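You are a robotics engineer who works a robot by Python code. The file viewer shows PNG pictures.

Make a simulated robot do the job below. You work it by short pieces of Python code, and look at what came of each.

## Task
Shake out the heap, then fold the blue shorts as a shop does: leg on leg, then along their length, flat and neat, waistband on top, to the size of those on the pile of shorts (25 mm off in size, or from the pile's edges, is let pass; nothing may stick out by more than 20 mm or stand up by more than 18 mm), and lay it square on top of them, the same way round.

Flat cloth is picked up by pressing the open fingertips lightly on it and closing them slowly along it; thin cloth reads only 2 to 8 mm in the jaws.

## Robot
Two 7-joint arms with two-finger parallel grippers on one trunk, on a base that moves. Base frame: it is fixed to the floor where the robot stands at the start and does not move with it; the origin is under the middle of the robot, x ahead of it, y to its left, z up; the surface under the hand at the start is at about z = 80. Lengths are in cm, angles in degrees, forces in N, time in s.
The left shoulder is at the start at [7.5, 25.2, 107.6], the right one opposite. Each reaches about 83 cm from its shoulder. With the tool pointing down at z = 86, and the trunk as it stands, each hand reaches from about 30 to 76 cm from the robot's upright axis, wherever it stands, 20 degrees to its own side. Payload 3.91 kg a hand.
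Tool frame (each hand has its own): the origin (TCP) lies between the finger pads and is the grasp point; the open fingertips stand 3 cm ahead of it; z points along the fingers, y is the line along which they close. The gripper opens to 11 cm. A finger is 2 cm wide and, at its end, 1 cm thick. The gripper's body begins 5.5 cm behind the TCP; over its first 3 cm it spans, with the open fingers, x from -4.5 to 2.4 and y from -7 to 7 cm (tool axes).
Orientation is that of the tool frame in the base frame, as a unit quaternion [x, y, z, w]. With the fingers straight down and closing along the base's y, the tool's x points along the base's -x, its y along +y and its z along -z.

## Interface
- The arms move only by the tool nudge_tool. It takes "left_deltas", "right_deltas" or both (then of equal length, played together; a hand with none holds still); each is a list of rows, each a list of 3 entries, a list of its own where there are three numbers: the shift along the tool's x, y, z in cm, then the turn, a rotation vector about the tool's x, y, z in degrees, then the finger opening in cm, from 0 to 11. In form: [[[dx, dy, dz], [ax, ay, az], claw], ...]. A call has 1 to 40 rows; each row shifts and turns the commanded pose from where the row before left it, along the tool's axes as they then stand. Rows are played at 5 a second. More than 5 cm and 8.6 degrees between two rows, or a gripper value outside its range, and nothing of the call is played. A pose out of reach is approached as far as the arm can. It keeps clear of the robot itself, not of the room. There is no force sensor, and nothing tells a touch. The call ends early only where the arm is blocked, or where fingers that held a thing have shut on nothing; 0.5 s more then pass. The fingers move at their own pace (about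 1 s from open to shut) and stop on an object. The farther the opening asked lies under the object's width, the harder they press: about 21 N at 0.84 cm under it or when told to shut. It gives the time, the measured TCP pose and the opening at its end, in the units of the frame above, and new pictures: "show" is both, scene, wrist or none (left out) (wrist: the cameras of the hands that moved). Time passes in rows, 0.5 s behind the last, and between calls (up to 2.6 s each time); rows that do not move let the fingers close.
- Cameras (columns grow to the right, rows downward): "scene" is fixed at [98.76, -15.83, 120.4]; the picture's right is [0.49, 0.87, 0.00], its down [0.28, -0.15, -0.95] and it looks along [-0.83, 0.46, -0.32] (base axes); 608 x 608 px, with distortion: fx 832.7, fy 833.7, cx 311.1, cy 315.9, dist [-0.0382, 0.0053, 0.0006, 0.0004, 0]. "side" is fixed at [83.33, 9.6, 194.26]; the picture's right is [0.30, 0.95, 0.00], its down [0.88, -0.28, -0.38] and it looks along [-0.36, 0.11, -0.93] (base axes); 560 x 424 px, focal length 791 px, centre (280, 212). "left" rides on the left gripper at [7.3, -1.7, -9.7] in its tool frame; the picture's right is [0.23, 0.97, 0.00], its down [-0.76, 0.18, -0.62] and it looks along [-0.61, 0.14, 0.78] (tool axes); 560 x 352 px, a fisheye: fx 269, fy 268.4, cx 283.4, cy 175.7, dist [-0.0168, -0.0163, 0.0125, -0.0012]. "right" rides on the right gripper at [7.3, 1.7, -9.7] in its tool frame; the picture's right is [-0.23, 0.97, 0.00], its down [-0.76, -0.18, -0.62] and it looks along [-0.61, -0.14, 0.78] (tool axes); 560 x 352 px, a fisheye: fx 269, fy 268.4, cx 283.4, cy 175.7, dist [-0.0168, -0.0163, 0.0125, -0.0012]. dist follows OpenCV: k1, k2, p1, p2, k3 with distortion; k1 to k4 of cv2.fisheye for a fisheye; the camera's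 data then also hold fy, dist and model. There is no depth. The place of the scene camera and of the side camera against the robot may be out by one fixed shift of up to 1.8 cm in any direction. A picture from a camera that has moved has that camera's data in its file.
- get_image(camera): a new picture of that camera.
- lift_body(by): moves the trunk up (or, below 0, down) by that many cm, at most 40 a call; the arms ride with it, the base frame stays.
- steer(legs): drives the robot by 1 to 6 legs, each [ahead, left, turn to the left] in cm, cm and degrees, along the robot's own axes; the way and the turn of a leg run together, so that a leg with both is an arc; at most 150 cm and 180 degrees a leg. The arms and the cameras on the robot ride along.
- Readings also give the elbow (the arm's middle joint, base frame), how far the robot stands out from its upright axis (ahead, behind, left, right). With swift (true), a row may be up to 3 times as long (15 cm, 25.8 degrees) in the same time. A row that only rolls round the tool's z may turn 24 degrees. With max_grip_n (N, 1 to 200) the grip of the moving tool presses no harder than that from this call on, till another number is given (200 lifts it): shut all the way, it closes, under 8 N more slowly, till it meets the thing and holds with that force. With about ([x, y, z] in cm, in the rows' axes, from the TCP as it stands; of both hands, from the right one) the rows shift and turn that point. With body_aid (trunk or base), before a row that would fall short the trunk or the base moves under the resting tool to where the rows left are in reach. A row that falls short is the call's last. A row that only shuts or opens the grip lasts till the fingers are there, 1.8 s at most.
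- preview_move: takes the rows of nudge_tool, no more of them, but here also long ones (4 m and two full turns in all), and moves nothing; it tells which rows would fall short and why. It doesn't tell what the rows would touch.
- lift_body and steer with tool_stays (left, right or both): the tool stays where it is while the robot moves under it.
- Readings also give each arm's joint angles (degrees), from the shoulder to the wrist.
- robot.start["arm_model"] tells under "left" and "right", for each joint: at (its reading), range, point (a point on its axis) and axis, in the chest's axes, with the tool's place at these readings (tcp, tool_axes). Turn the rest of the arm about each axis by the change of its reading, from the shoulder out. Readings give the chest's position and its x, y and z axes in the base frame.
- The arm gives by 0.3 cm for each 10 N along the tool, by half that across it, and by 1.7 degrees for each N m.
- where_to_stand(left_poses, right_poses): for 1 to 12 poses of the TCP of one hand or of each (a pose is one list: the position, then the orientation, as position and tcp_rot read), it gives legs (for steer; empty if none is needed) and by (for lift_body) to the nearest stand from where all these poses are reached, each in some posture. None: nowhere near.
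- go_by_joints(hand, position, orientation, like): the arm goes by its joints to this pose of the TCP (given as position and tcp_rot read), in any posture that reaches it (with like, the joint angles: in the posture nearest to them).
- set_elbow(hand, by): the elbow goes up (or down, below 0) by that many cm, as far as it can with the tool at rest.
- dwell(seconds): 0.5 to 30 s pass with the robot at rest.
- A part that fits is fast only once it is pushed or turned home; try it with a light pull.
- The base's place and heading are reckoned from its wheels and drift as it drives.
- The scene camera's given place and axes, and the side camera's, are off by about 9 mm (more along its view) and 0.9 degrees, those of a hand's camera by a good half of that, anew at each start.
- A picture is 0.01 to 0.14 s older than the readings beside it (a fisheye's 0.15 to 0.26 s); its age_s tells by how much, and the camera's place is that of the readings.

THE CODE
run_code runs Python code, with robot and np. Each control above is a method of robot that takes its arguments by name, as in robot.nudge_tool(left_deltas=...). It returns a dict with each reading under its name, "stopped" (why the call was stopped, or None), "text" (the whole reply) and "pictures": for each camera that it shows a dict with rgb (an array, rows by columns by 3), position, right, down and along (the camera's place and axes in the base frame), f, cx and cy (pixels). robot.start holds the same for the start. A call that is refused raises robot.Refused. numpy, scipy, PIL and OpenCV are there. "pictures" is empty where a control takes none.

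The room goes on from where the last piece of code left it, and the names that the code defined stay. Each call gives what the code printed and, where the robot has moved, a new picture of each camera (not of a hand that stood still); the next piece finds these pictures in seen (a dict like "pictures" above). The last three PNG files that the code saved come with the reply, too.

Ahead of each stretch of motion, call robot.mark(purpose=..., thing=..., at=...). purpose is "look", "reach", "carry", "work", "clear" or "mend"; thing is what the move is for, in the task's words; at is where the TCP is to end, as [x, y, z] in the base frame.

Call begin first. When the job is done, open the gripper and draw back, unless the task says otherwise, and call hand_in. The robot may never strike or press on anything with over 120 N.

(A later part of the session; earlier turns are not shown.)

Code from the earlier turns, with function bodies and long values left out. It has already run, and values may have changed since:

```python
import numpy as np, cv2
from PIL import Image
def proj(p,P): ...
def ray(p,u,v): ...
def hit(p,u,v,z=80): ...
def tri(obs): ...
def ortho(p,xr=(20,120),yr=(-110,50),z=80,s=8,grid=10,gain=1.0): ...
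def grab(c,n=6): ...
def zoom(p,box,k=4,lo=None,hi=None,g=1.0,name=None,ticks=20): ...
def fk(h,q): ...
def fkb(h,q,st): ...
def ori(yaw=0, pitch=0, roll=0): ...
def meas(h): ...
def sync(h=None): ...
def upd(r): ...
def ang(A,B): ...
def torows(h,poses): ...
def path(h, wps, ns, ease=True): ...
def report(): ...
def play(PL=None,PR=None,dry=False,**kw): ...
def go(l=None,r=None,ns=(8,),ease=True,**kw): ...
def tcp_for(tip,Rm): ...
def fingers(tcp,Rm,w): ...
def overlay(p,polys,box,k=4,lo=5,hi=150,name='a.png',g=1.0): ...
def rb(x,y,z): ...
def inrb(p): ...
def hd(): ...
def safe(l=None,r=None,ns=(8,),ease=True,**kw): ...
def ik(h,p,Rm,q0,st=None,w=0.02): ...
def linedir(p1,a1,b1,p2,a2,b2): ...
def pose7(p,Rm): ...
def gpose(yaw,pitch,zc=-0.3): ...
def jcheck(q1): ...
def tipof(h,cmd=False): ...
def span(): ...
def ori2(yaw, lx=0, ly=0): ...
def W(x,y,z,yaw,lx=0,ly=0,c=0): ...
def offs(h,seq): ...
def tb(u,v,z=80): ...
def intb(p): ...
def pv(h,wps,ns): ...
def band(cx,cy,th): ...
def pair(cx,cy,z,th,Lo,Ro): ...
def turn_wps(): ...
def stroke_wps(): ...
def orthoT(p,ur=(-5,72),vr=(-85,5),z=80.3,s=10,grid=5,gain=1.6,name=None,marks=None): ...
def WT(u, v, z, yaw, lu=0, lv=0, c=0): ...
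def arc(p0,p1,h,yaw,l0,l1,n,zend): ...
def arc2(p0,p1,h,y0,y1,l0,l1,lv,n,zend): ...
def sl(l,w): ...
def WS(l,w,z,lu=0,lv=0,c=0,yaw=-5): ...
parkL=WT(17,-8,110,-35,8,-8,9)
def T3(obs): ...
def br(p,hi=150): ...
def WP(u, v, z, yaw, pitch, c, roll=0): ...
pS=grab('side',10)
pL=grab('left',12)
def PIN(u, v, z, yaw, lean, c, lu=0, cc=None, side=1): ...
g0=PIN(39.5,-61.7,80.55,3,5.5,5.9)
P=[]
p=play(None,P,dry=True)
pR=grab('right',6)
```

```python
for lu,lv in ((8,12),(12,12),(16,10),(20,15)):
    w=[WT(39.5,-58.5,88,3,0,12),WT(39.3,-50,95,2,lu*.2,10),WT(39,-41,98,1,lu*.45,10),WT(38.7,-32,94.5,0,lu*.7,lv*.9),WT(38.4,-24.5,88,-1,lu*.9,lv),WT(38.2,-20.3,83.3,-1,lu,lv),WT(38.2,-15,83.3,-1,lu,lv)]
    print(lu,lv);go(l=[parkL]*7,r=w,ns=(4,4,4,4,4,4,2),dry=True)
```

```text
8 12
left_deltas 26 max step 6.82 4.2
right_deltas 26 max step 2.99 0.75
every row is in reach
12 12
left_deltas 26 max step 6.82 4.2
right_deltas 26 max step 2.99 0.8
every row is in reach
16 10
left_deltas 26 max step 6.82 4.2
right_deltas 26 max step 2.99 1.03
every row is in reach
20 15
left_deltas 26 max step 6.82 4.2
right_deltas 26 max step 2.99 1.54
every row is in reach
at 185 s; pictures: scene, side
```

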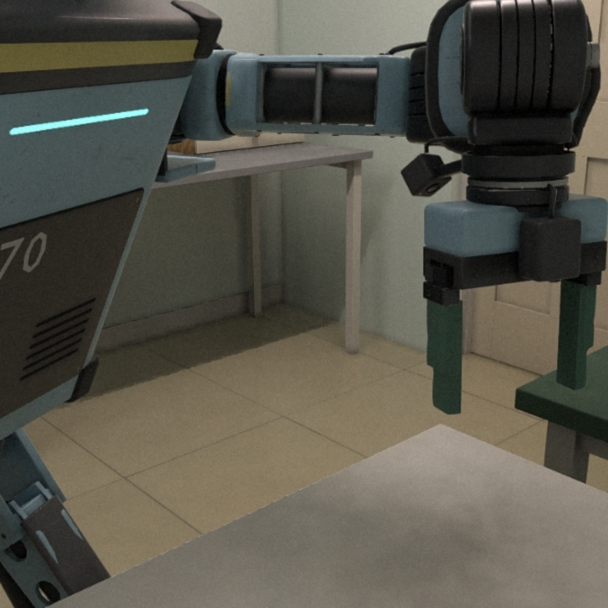

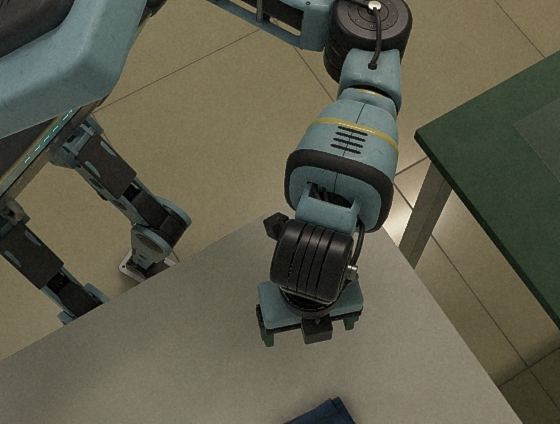

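```python
for lu,lv in ((0,-10),(5,-20),(10,-25),(5,-35)):
    w=[WT(39.5,-58.5,88,3,0,10),WT(39.3,-50,95,2,lu*.2,5),WT(39,-41,98,1,lu*.45,0),WT(38.7,-32,94.5,0,lu*.7,lv*.4),WT(38.4,-24.5,88,-1,lu*.9,lv*.8),WT(38.2,-20.3,83.3,-1,lu,lv),WT(38.2,-15,84,-1,lu,lv)]
    print(lu,lv);go(r=w,ns=(4,4,4,4,4,4,2),dry=True)
```

```text
0 -10
right_deltas 26 max step 3.02 1.27
right hand would fall short: row 23, 24, 25, 26 (row 23: the arm would meet the other arm; short by 0.8 cm and 0.0 degrees; no clear posture reaches the last pose from here; it does with the base 10.0 cm ahead and 0.0 to the left and the trunk moved by -30.0; with body_aid the robot looks for a place from which the rows are in reach)
5 -20
right_deltas 26 max step 3.02 2.03
right hand would fall short: row 21, 22, 23, 24, 25, 26 (row 21: the arm would meet the other arm; short by 1.1 cm and 1.0 degrees; no clear posture reaches the last pose from here; it does with the base 10.0 cm ahead and 0.0 to the left and the trunk moved by -30.0; with body_aid the robot looks for a place from which the rows are in reach)
10 -25
right_deltas 26 max step 3.02 2.58
right hand would fall short: row 20, 21, 22, 23, 24, 25, 26 (row 20: the arm would meet the other arm; short by 1.2 cm and 1.0 degrees; no clear posture reaches the last pose from here; it does with the base 10.0 cm ahead and 0.0 to the left and the trunk moved by -30.0; with body_aid the robot looks for a place from which the rows are in reach)
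5 -35
right_deltas 26 max step 3.02 3.52
right hand would fall short: row 19, 20, 21, 22, 23, 24, 25, 26 (row 19: the arm would meet the other arm; short by 0.6 cm and 1.0 degrees; no clear posture reaches the last pose from here; it does with the base 14.1 cm ahead and 14.1 to the left; with body_aid the robot looks for a place from which the rows are in reach)
at 185 s; pictures: scene, side
```

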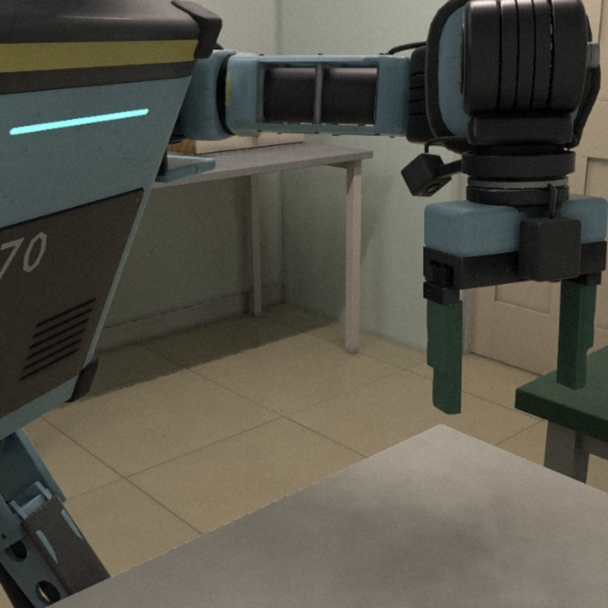

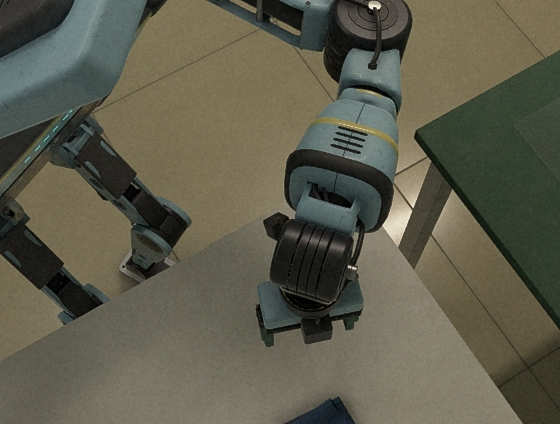

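```python
obsL=WT(12,-6,100,-28,12,0,9)
def foldpath(lu,lv):
    return [WT(39.5,-58.5,88,3,0,10),WT(39.3,-50,95,2,lu*.2,5),WT(39,-41,98,1,lu*.45,0),WT(38.7,-32,94.5,0,lu*.7,lv*.4),WT(38.4,-24.5,88,-1,lu*.9,lv*.8),WT(38.2,-20.3,83.3,-1,lu,lv),WT(38.2,-15,84,-1,lu,lv)]
for lu,lv in ((0,-10),(5,-20),(10,-25),(5,-35)):
    PR=path('right',foldpath(lu,lv),(4,4,4,4,4,4,2));PL=path('left',[obsL,obsL],(8,18))
    print(lu,lv);play(PL,PR,dry=True)
```

```text
0 -10
left_deltas 26 max step 3.43 1.46
right_deltas 26 max step 3.02 1.27
right hand would fall short: row 24, 25, 26 (row 24: the arm is stretched; short by 1.5 cm and 1.0 degrees; no clear posture reaches the last pose from here; it does with the base 10.0 cm ahead and 0.0 to the left and the trunk moved by -30.0; with body_aid the robot looks for a place from which the rows are in reach)
5 -20
left_deltas 26 max step 3.43 1.46
right_deltas 26 max step 3.02 2.03
right hand would fall short: row 22, 23, 24, 25, 26 (row 22: the arm is stretched; short by 0.7 cm and 0.0 degrees; no clear posture reaches the last pose from here; it does with the base 10.0 cm ahead and 0.0 to the left and the trunk moved by -30.0; with body_aid the robot looks for a place from which the rows are in reach)
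10 -25
left_deltas 26 max step 3.43 1.46
right_deltas 26 max step 3.02 2.58
right hand would fall short: row 22, 23, 24, 25, 26 (row 22: the arm is stretched; short by 0.8 cm and 1.0 degrees; no clear posture reaches the last pose from here; it does with the base 10.0 cm ahead and 0.0 to the left and the trunk moved by -30.0; with body_aid the robot looks for a place from which the rows are in reach)
5 -35
left_deltas 26 max step 3.43 1.46
right_deltas 26 max step 3.02 3.52
right hand would fall short: row 20, 21, 22, 23, 24, 25, 26 (row 20: the arm is stretched; short by 1.7 cm and 2.0 degrees; no clear posture reaches the last pose from here; it does with the base 14.1 cm ahead and 14.1 to the left; with body_aid the robot looks for a place from which the rows are in reach)
at 185 s; pictures: scene, side
```

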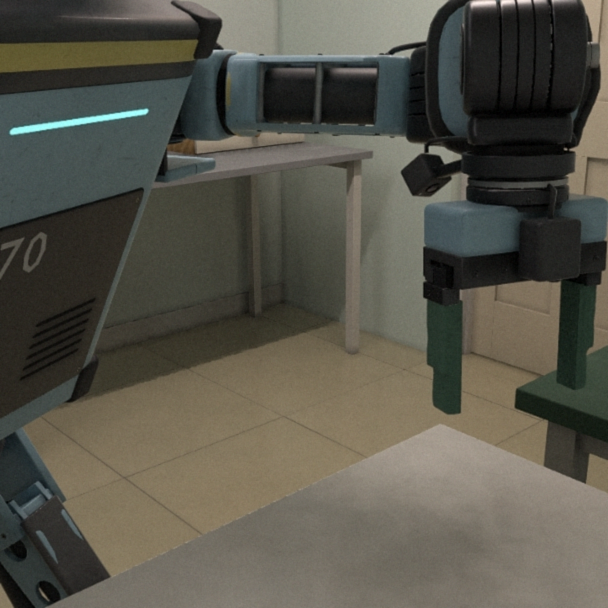

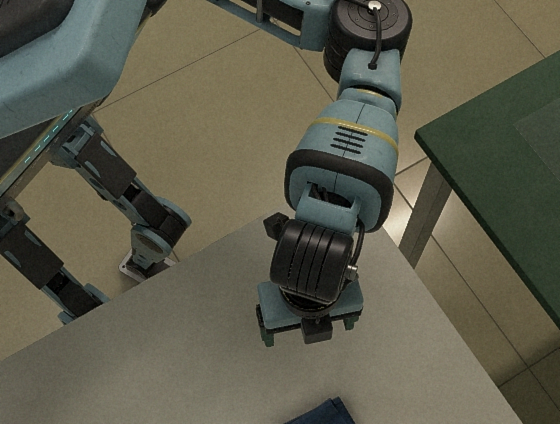

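```python
best=None
for lu,lv in ((10,0),(14,0),(12,5),(8,12)):
    PR=path('right',foldpath(lu,lv),(4,4,4,4,4,4,2));PL=path('left',[obsL,obsL],(8,18))
    print(lu,lv);p=play(PL,PR,dry=True)
    if 'every row is in reach' in p['text']: best=(lu,lv);break
if best:
    fp=foldpath(*best)
    robot.mark(purpose='work',thing='waistband of the blue shorts (lengthwise fold)',at=[float(x) for x in fp[5][0]])
    r=safe(l=[WT(17,-13,99,-24,8,0,9),obsL],r=fp[:2],ns=(4,5))
    pR=grab('right',4);pL=grab('left',6)
    zoom(pL,(60,40,400,230),k=3,lo=10,hi=150,name='z2.png');zoom(pR,(60,0,560,240),k=2,lo=10,hi=140,name='z1.png')
```

```text
10 0
left_deltas 26 max step 3.43 1.46
right_deltas 26 max step 3.02 1.41
every row is in reach
left_deltas 9 max step 3.24 1.51
right_deltas 9 max step 2.73 1.25
every row is in reach
left_deltas 9 max step 3.24 1.51
right_deltas 9 max step 2.73 1.25
left [ 45.98  32.31 103.  ] err [-0.04  0.04  0.07] ang 0.1 grip 9.0 q [116.1, 44.6, -77.0, 117.2, 87.1, -93.5, 19.8] elb [16.09, 46.8, 115.09]
right [83.1  -4.79 98.01] err [ 0.14 -0.06  0.02] ang 0.2 grip 1.08 q [114.1, 57.9, -83.1, 93.7, 90.3, -90.0, 58.2] elb [71.0, -34.91, 114.1]
t 187.4 base [18.89, -9.77, 37.2] chest [22.19, -6.94, 115.32] stopped None
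at 188 s; pictures: scene, right, left, side, z2.png, z1.png
```

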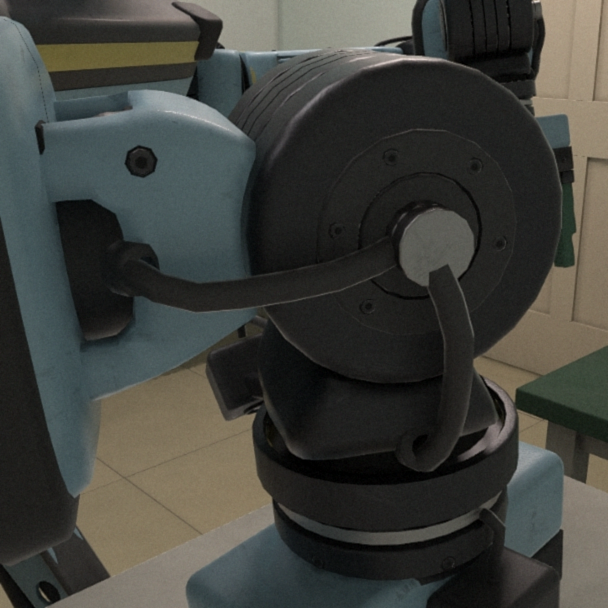

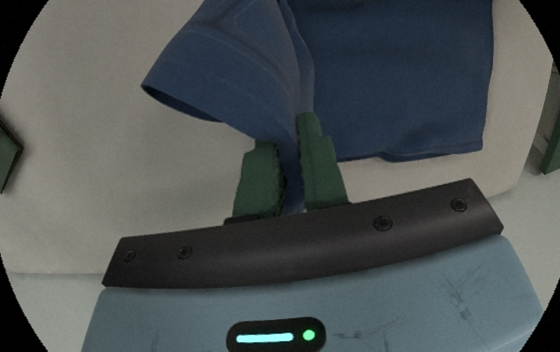

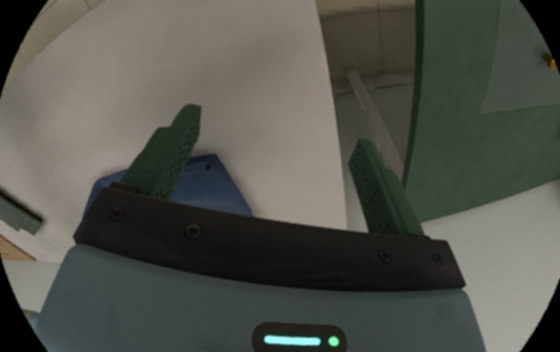

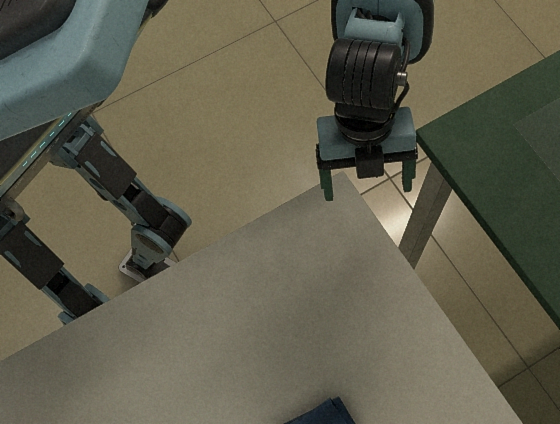

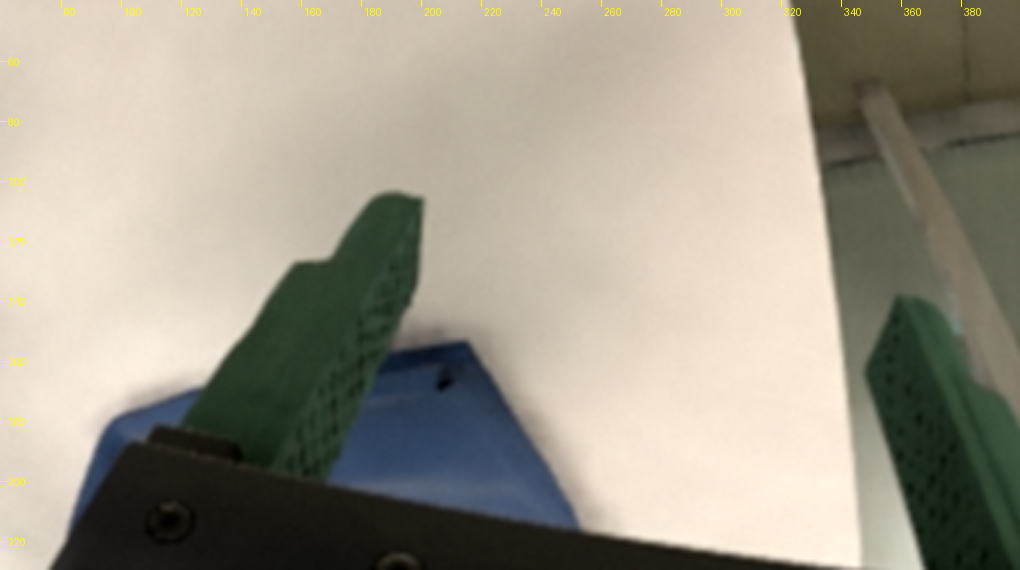

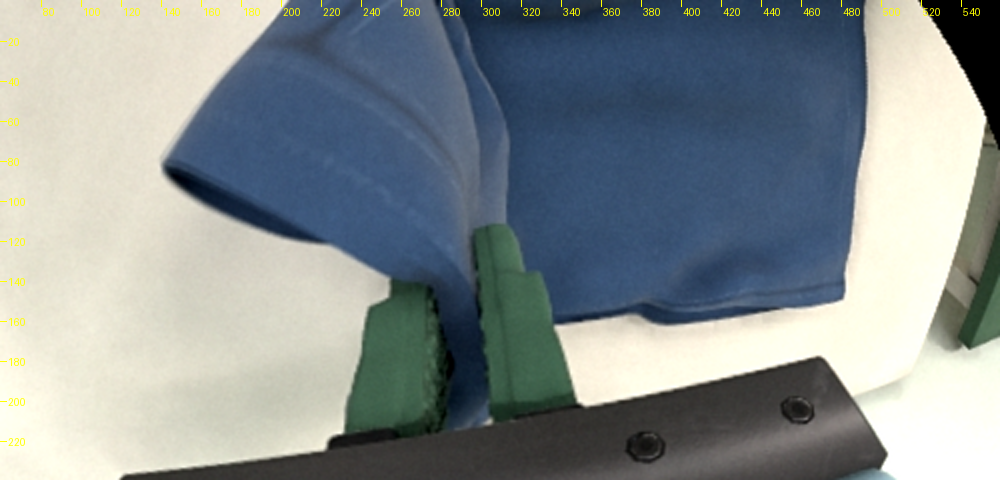

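```python
obsL=WP(15,-10,101,-36,33,9)
PR=path('right',fp[2:5]+[WT(38.3,-21.5,85,-1,10,0)],(4,4,4,3));PL=path('left',[obsL,obsL],(8,7))
p=play(PL,PR,dry=True)
if 'every row is in reach' in p['text']:
    r=play(PL,PR)
    pR=grab('right',4);pL=grab('left',6)
    zoom(pL,(100,20,440,210),k=3,lo=10,hi=150,name='z2.png');zoom(pR,(0,0,500,240),k=2,lo=10,hi=140,name='z1.png')
    orthoT(pL,ur=(15,65),vr=(-55,-5),s=16,z=81.5,gain=1.3,name='a.png');
```

```text
left_deltas 15 max step 0.67 3.12
right_deltas 15 max step 2.83 1.41
every row is in reach
left_deltas 15 max step 0.67 3.12
right_deltas 15 max step 2.83 1.41
left [ 48.93  29.75 103.48] err [-0.01 -0.07 -0.04] ang 0.1 grip 9.0 q [106.5, 50.0, -69.6, 120.5, 86.1, -71.8, 9.4] elb [12.69, 47.2, 111.69]
right [75.33 22.98 88.02] err [ 0.13 -0.02  0.07] ang 0.3 grip 1.08 q [107.9, 9.3, -89.9, 57.2, 74.2, -81.6, 74.9] elb [66.61, -8.0, 109.9]
t 192.1 base [18.89, -9.77, 37.2] chest [22.16, -6.95, 115.43] stopped None
at 192 s; pictures: scene, right, left, side, z2.png, z1.png, a.png
```

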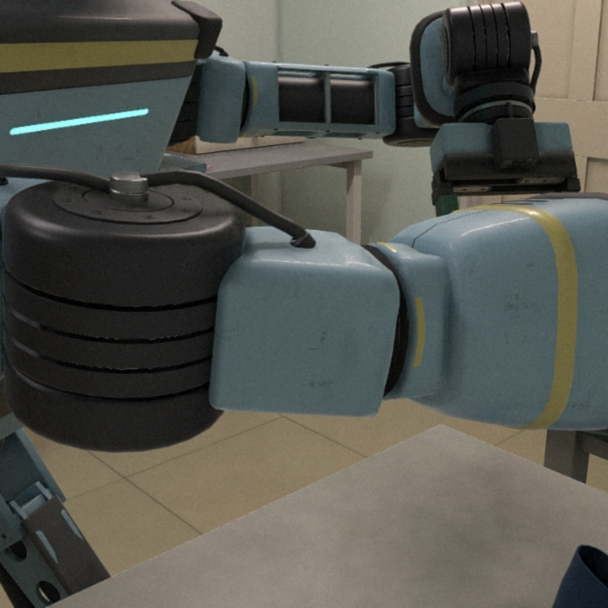

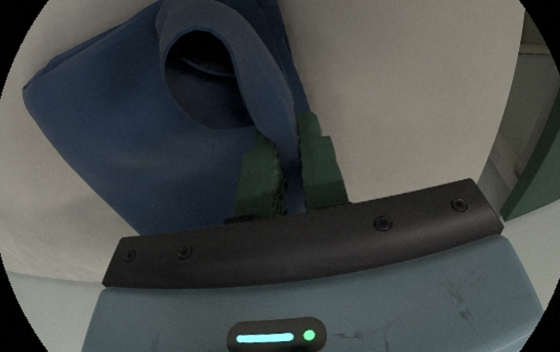

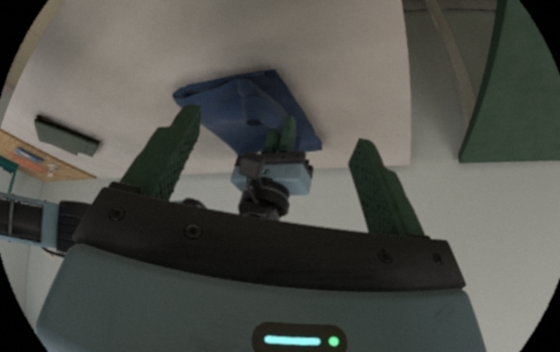

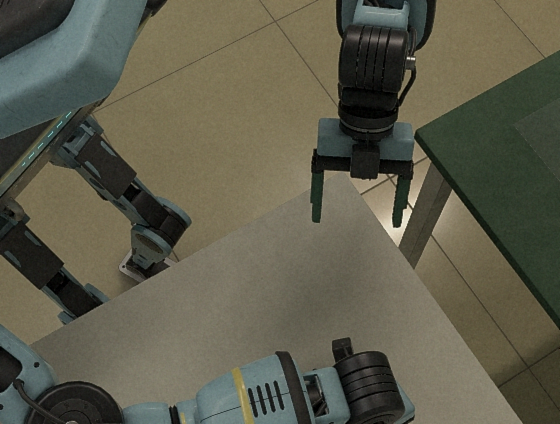

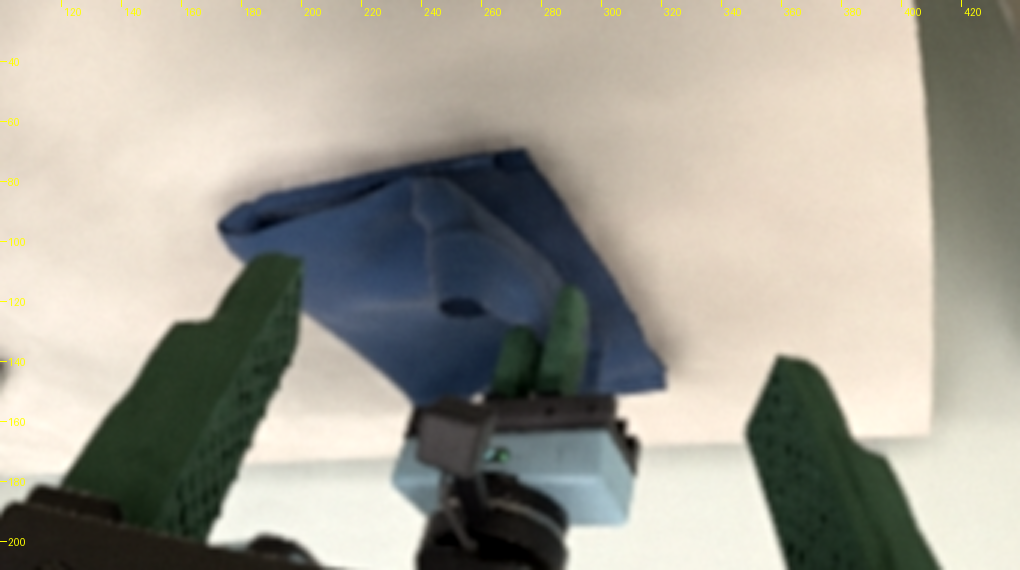

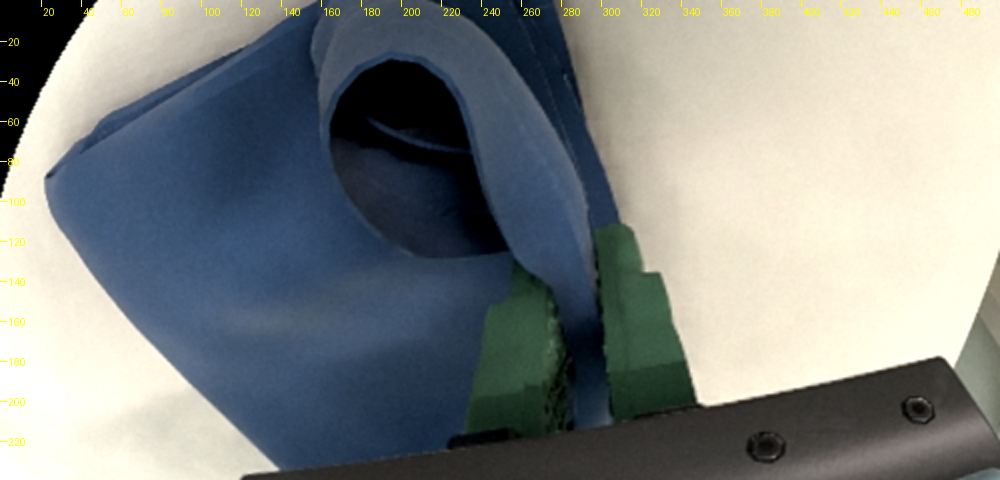

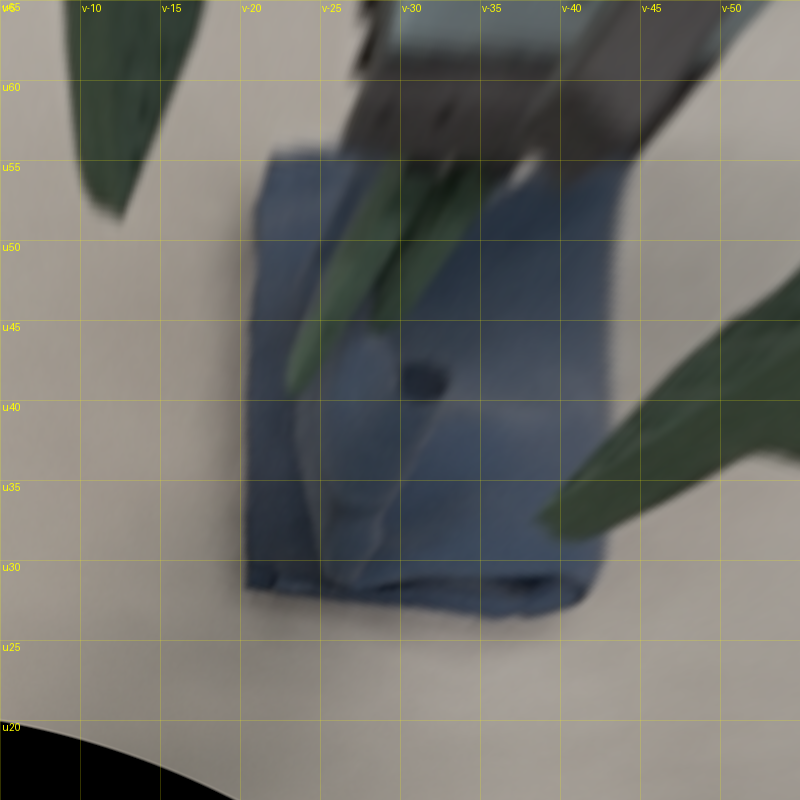

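```python
q,e=tri([(pR,22,88),(pL,172,95)]);print('fold near corner',np.round(intb(q),2),e)
print(intb(pR['position']))
a=Image.new('RGB',(1600,800))
a.paste(orthoT(pR,ur=(20,60),vr=(-50,-10),s=20,z=81.5,gain=1.4),(0,0));a.paste(orthoT(pR,ur=(20,60),vr=(-50,-10),s=20,z=80.3,gain=1.4),(800,0));a.save('a.png')
pC=grab('scene',6);zoom(pC,(520,520,608,608),k=8,lo=0,hi=90,name='z1.png');
```

```text
fold near corner [ 28.77 -43.34  79.97] [0.18 0.18]
[ 29.10607749 -19.66714909  96.28      ]
at 192 s; pictures: a.png, z1.png
```

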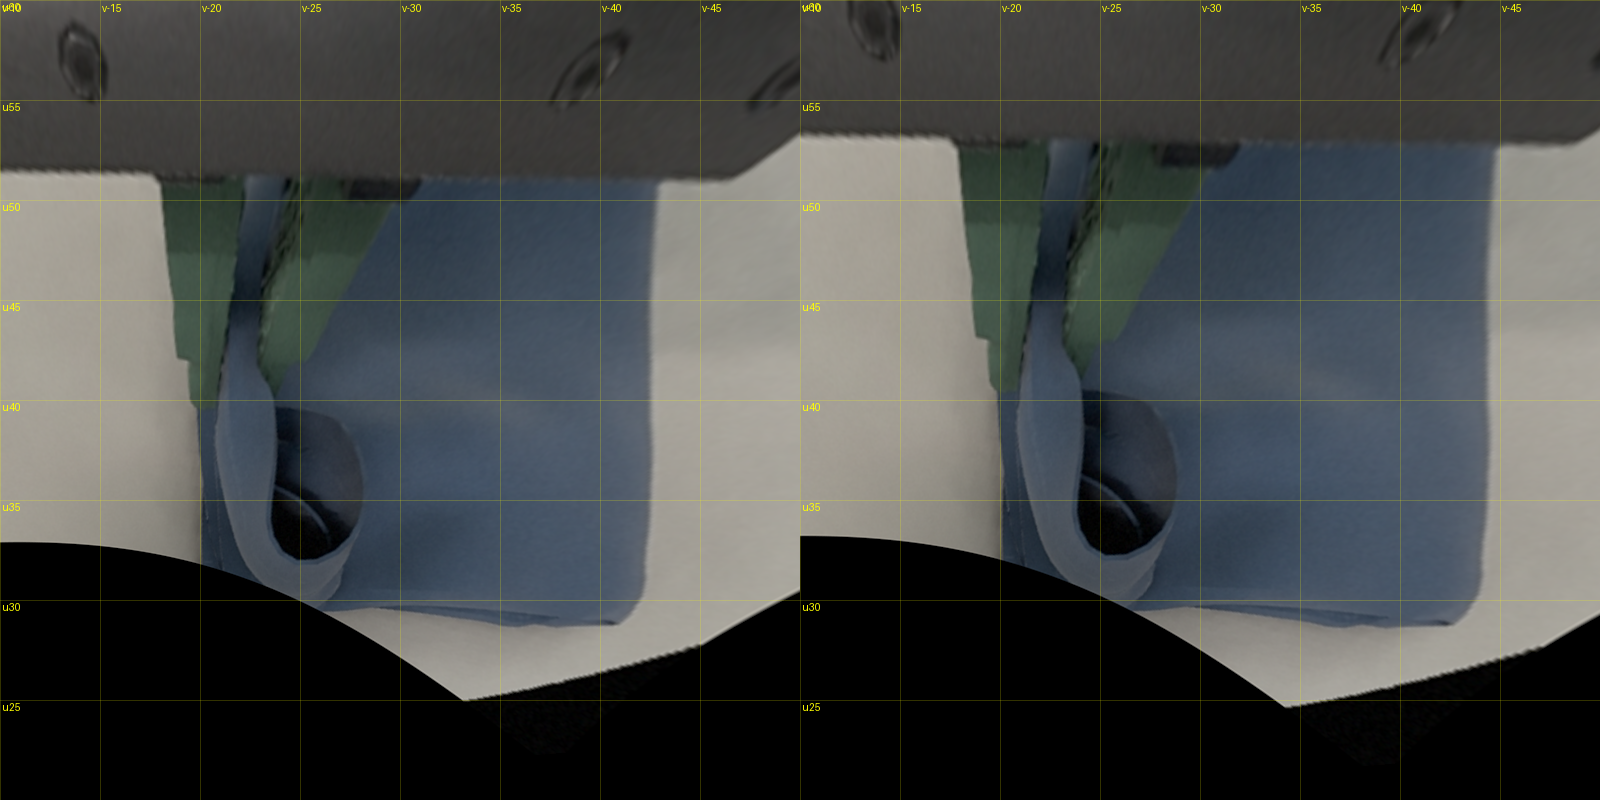

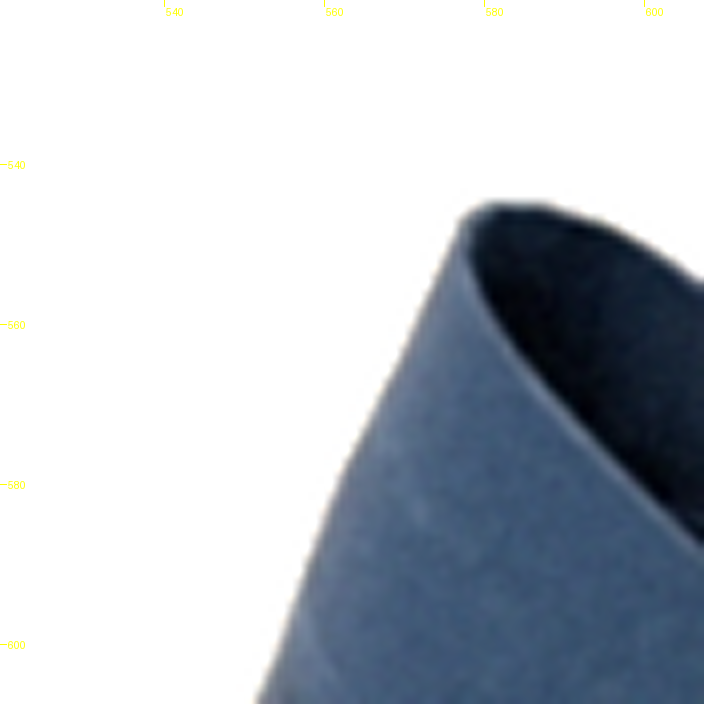

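```python
pR0,pL0=pR,pL
robot.mark(purpose='work',thing='waistband of the blue shorts (lengthwise fold)',at=[float(x) for x in WT(38.1,-18.3,83.3,-1,10,0)[0]])
r=safe(r=[WT(38.2,-20.3,87,-1,10,0),WT(38.1,-18.3,83.8,-1,11,1)],ns=(3,4))
pR=grab('right',4);pL=grab('left',6)
a=Image.new('RGB',(1600,800))
a.paste(orthoT(pR,ur=(20,60),vr=(-50,-10),s=20,z=81.5,gain=1.4),(0,0));a.paste(orthoT(pL,ur=(20,60),vr=(-50,-10),s=20,z=81.5,gain=1.4),(800,0));a.save('a.png')
zoom(pL,(140,40,360,180),k=4.5,lo=10,hi=150,name='z2.png');
```

```text
right_deltas 7 max step 1.21 0.35
every row is in reach
right_deltas 7 max step 1.21 0.35
left [ 48.93  29.74 103.48] err [-0.01 -0.08 -0.04] ang 0.0 grip 9.0 q [106.5, 50.0, -69.7, 120.5, 86.1, -71.7, 9.4] elb [12.71, 47.19, 111.8]
right [74.42 25.98 86.84] err [ 0.16 -0.04  0.1 ] ang 0.3 grip 1.08 q [107.2, 2.8, -91.0, 48.2, 74.2, -78.8, 73.0] elb [64.3, -4.89, 109.5]
t 194.0 base [18.89, -9.77, 37.2] chest [22.15, -6.96, 115.47] stopped None
at 194 s; pictures: scene, right, side, a.png, z2.png
```

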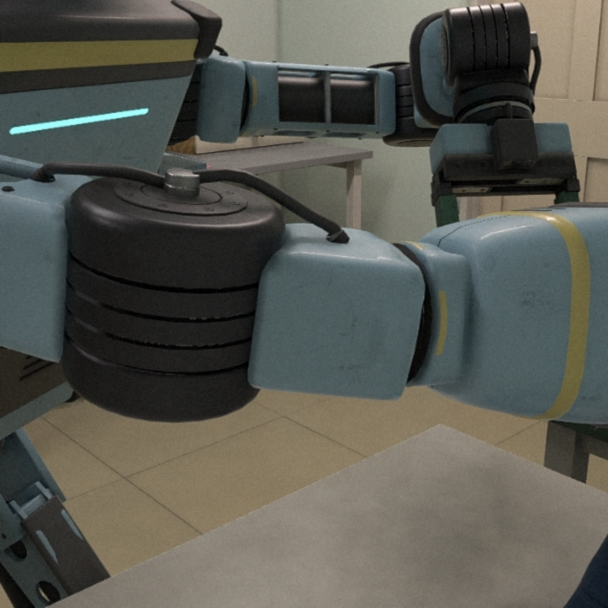

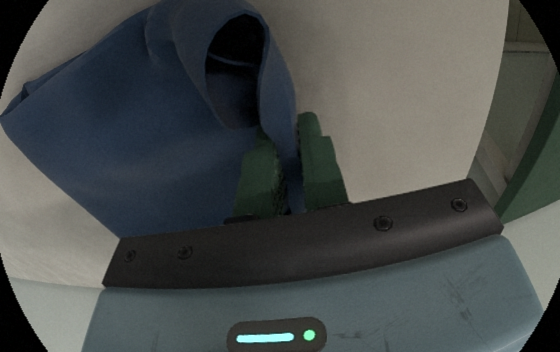

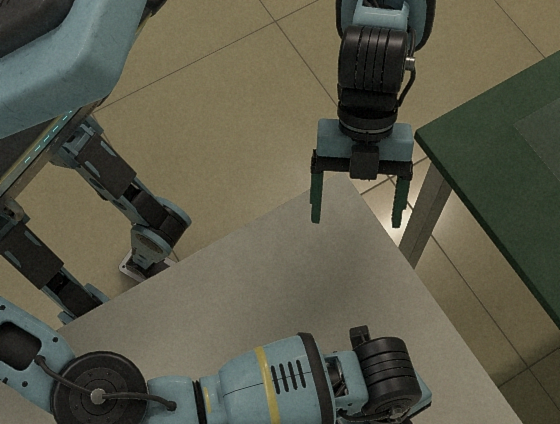

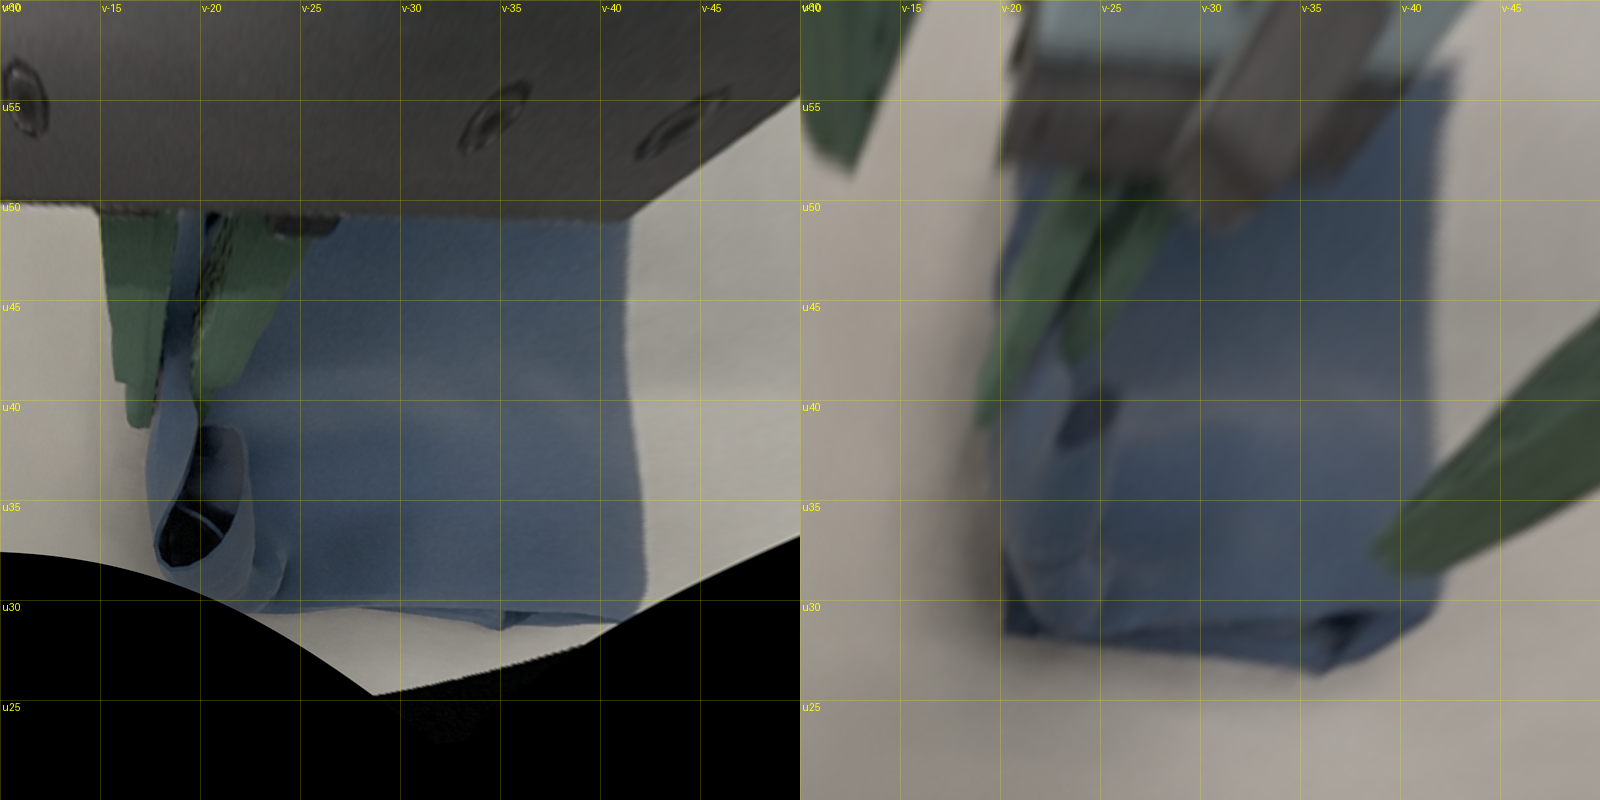

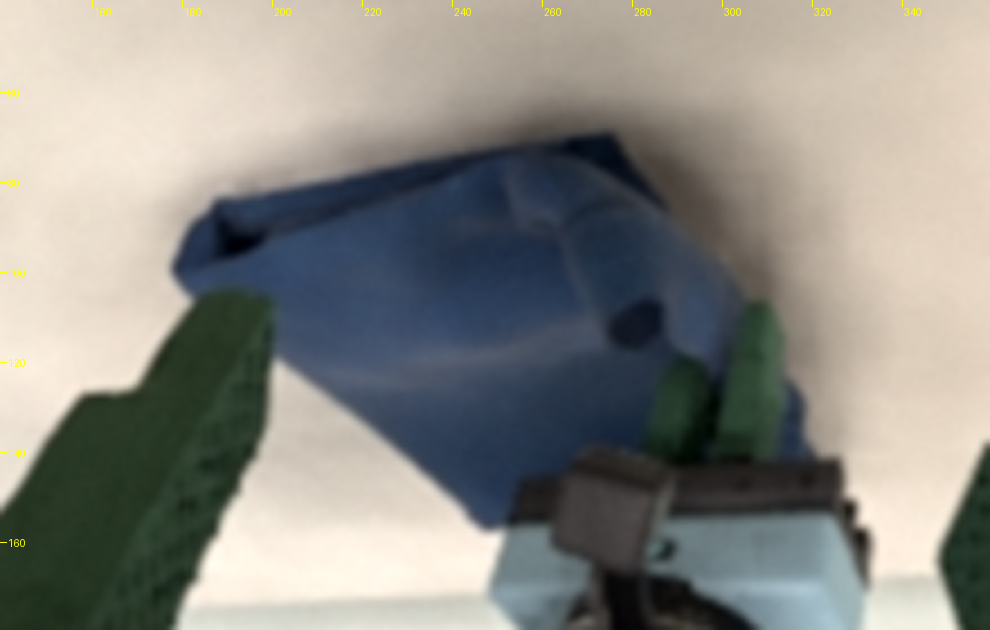

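```python
w=[WT(38.1,-17.6,83.2,-1,11,2,2.6),WT(38,-16.6,83.2,-1,11,4,4),WT(37.8,-12,83.3,-1,12,12,4.5),WT(35.5,-13,92,-1,12,12,7),WT(33,-21,100,-1,8,4,9)]
robot.mark(purpose='clear',thing='waistband of the blue shorts',at=[float(x) for x in w[-1][0]])
r=safe(r=w,ns=(2,2,4,4,4))
pR=grab('right',6);pL=grab('left',6)
a=Image.new('RGB',(1600,800))
a.paste(orthoT(pR,ur=(20,60),vr=(-47,-7),s=20,z=81.5,gain=1.4),(0,0));a.paste(orthoT(pL,ur=(20,60),vr=(-47,-7),s=20,z=81.5,gain=1.4),(800,0));a.save('a.png')
zoom(pL,(140,40,360,180),k=4.5,lo=10,hi=150,name='z2.png');
```

```text
right_deltas 16 max step 3.51 2.24
every row is in reach
right_deltas 16 max step 3.51 2.24
left [ 48.91  29.8  103.46] err [-0.03 -0.02 -0.06] ang 0.0 grip 9.0 q [106.5, 50.1, -69.6, 120.4, 86.1, -71.7, 9.3] elb [12.7, 47.2, 111.7]
right [ 70.24  22.12 103.01] err [ 0.17 -0.02  0.05] ang 0.2 grip 9.01 q [120.0, 14.3, -83.5, 72.9, 84.2, -93.1, 83.6] elb [68.18, -10.4, 117.2]
t 197.7 base [18.89, -9.77, 37.2] chest [22.15, -6.95, 115.46] stopped None
at 198 s; pictures: scene, right, side, a.png, z2.png
```

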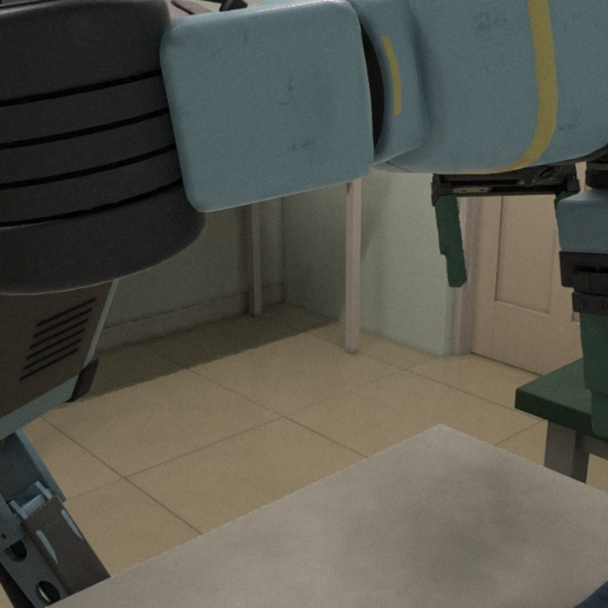

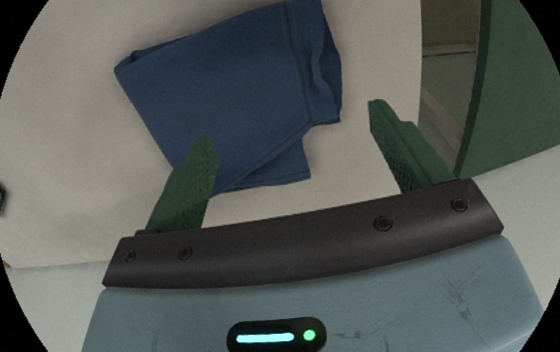

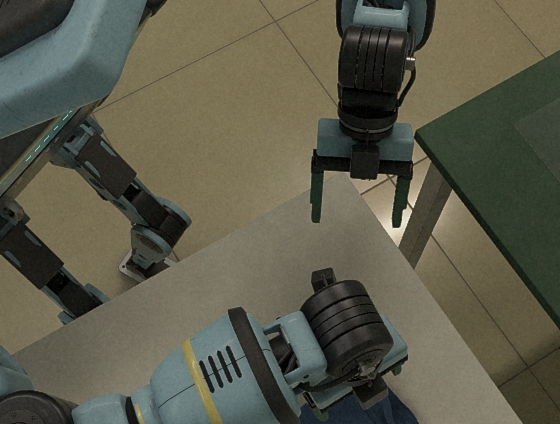

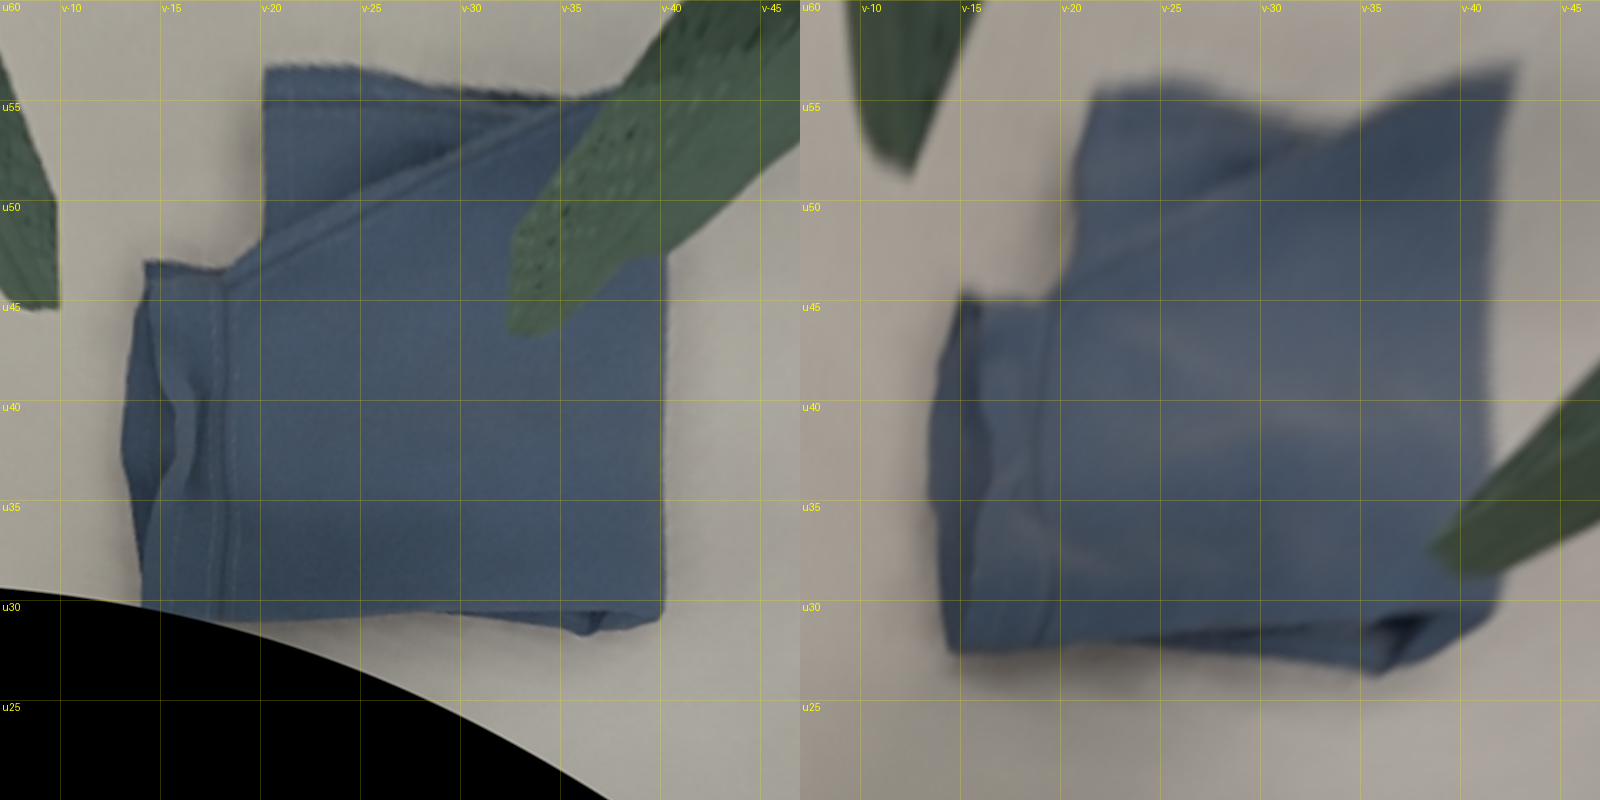

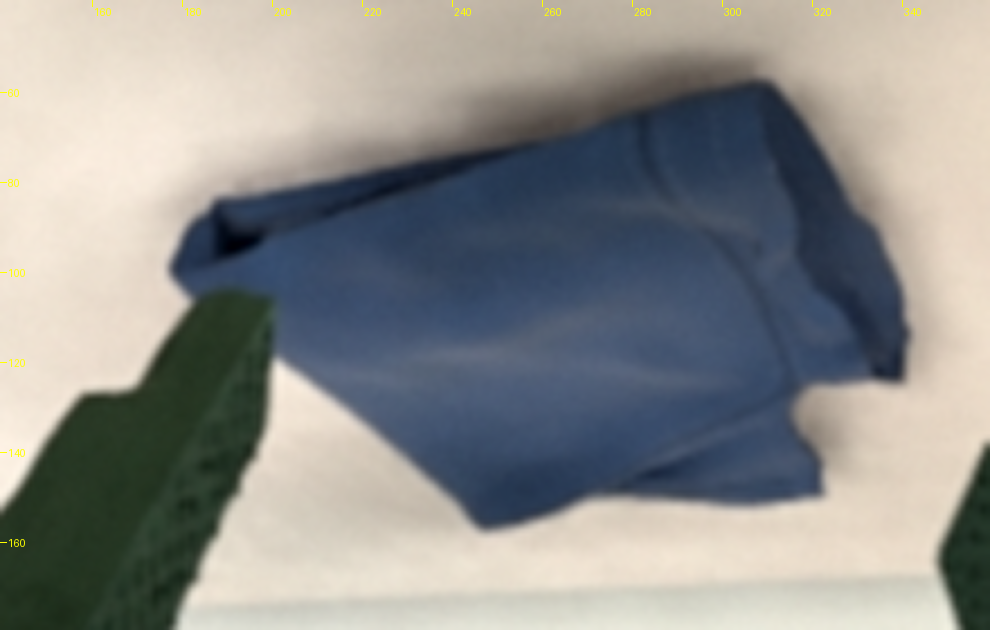

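```python
pR=grab('right',12);pL=grab('left',12)
pRf,pLf=pR,pL
zoom(pR,(100,0,360,210),k=4.4,lo=10,hi=120,name='z1.png')
zoom(pL,(160,45,350,170),k=6,lo=10,hi=110,name='z2.png')
print(intb(pR['position']),intb(pL['position']))
```

```text
[ 24.26102871 -20.09435209 111.69      ] [  3.44471108  -3.70524838 107.61      ]
at 198 s; pictures: z1.png, z2.png
```

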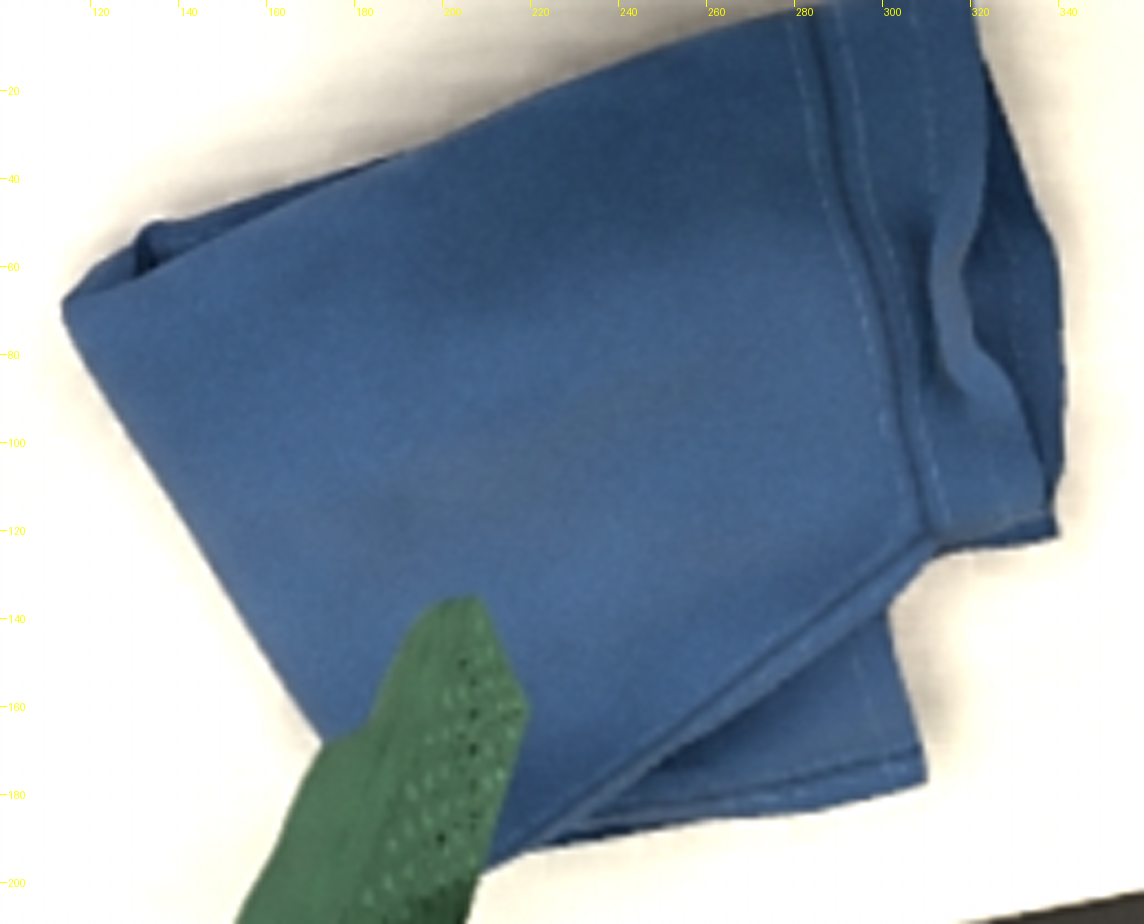

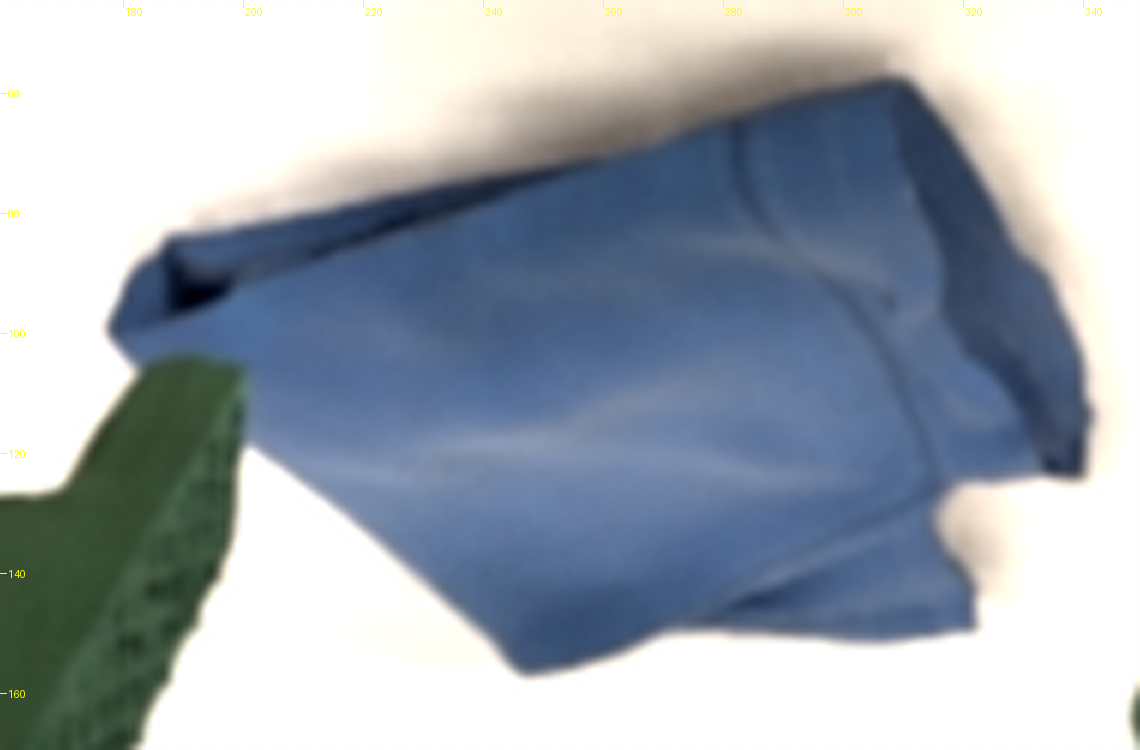

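```python
pts={'outer hem':((310,177),(322,149.5)),'far waist low':((339.5,121),(340,123.5)),'far waist top':((337,115),(332.5,123.5)),'band seam far':((311,121),(315,125)),
'fold near top':((113.5,68),(177.5,99)),'crotch low':((133,50),(187,84)),'band kink':((318,66),(316,95)),'band low mid':((339,58),(333,90)),'hole':((131,62),(188,97))}
for n,(a,b) in pts.items():
    q,e=tri([(pR,*a),(pL,*b)]);print(n,np.round(intb(q),2),np.round(e,2))
```

```text
outer hem [ 54.53 -20.79  82.55] [0.79 0.79]
far waist low [ 46.38 -14.77  81.27] [0.69 0.69]
far waist top [ 44.09 -15.41  82.7 ] [0.88 0.88]
band seam far [ 44.3  -18.87  82.44] [0.82 0.82]
fold near top [ 28.65 -40.02  81.98] [0.48 0.48]
crotch low [ 28.01 -37.7   79.63] [0.59 0.59]
band kink [ 37.54 -16.44  80.78] [0.85 0.85]
band low mid [ 37.28 -13.51  80.38] [0.79 0.79]
hole [ 29.01 -37.4   82.01] [0.55 0.55]
at 198 s; pictures: none, as the robot has not moved
```

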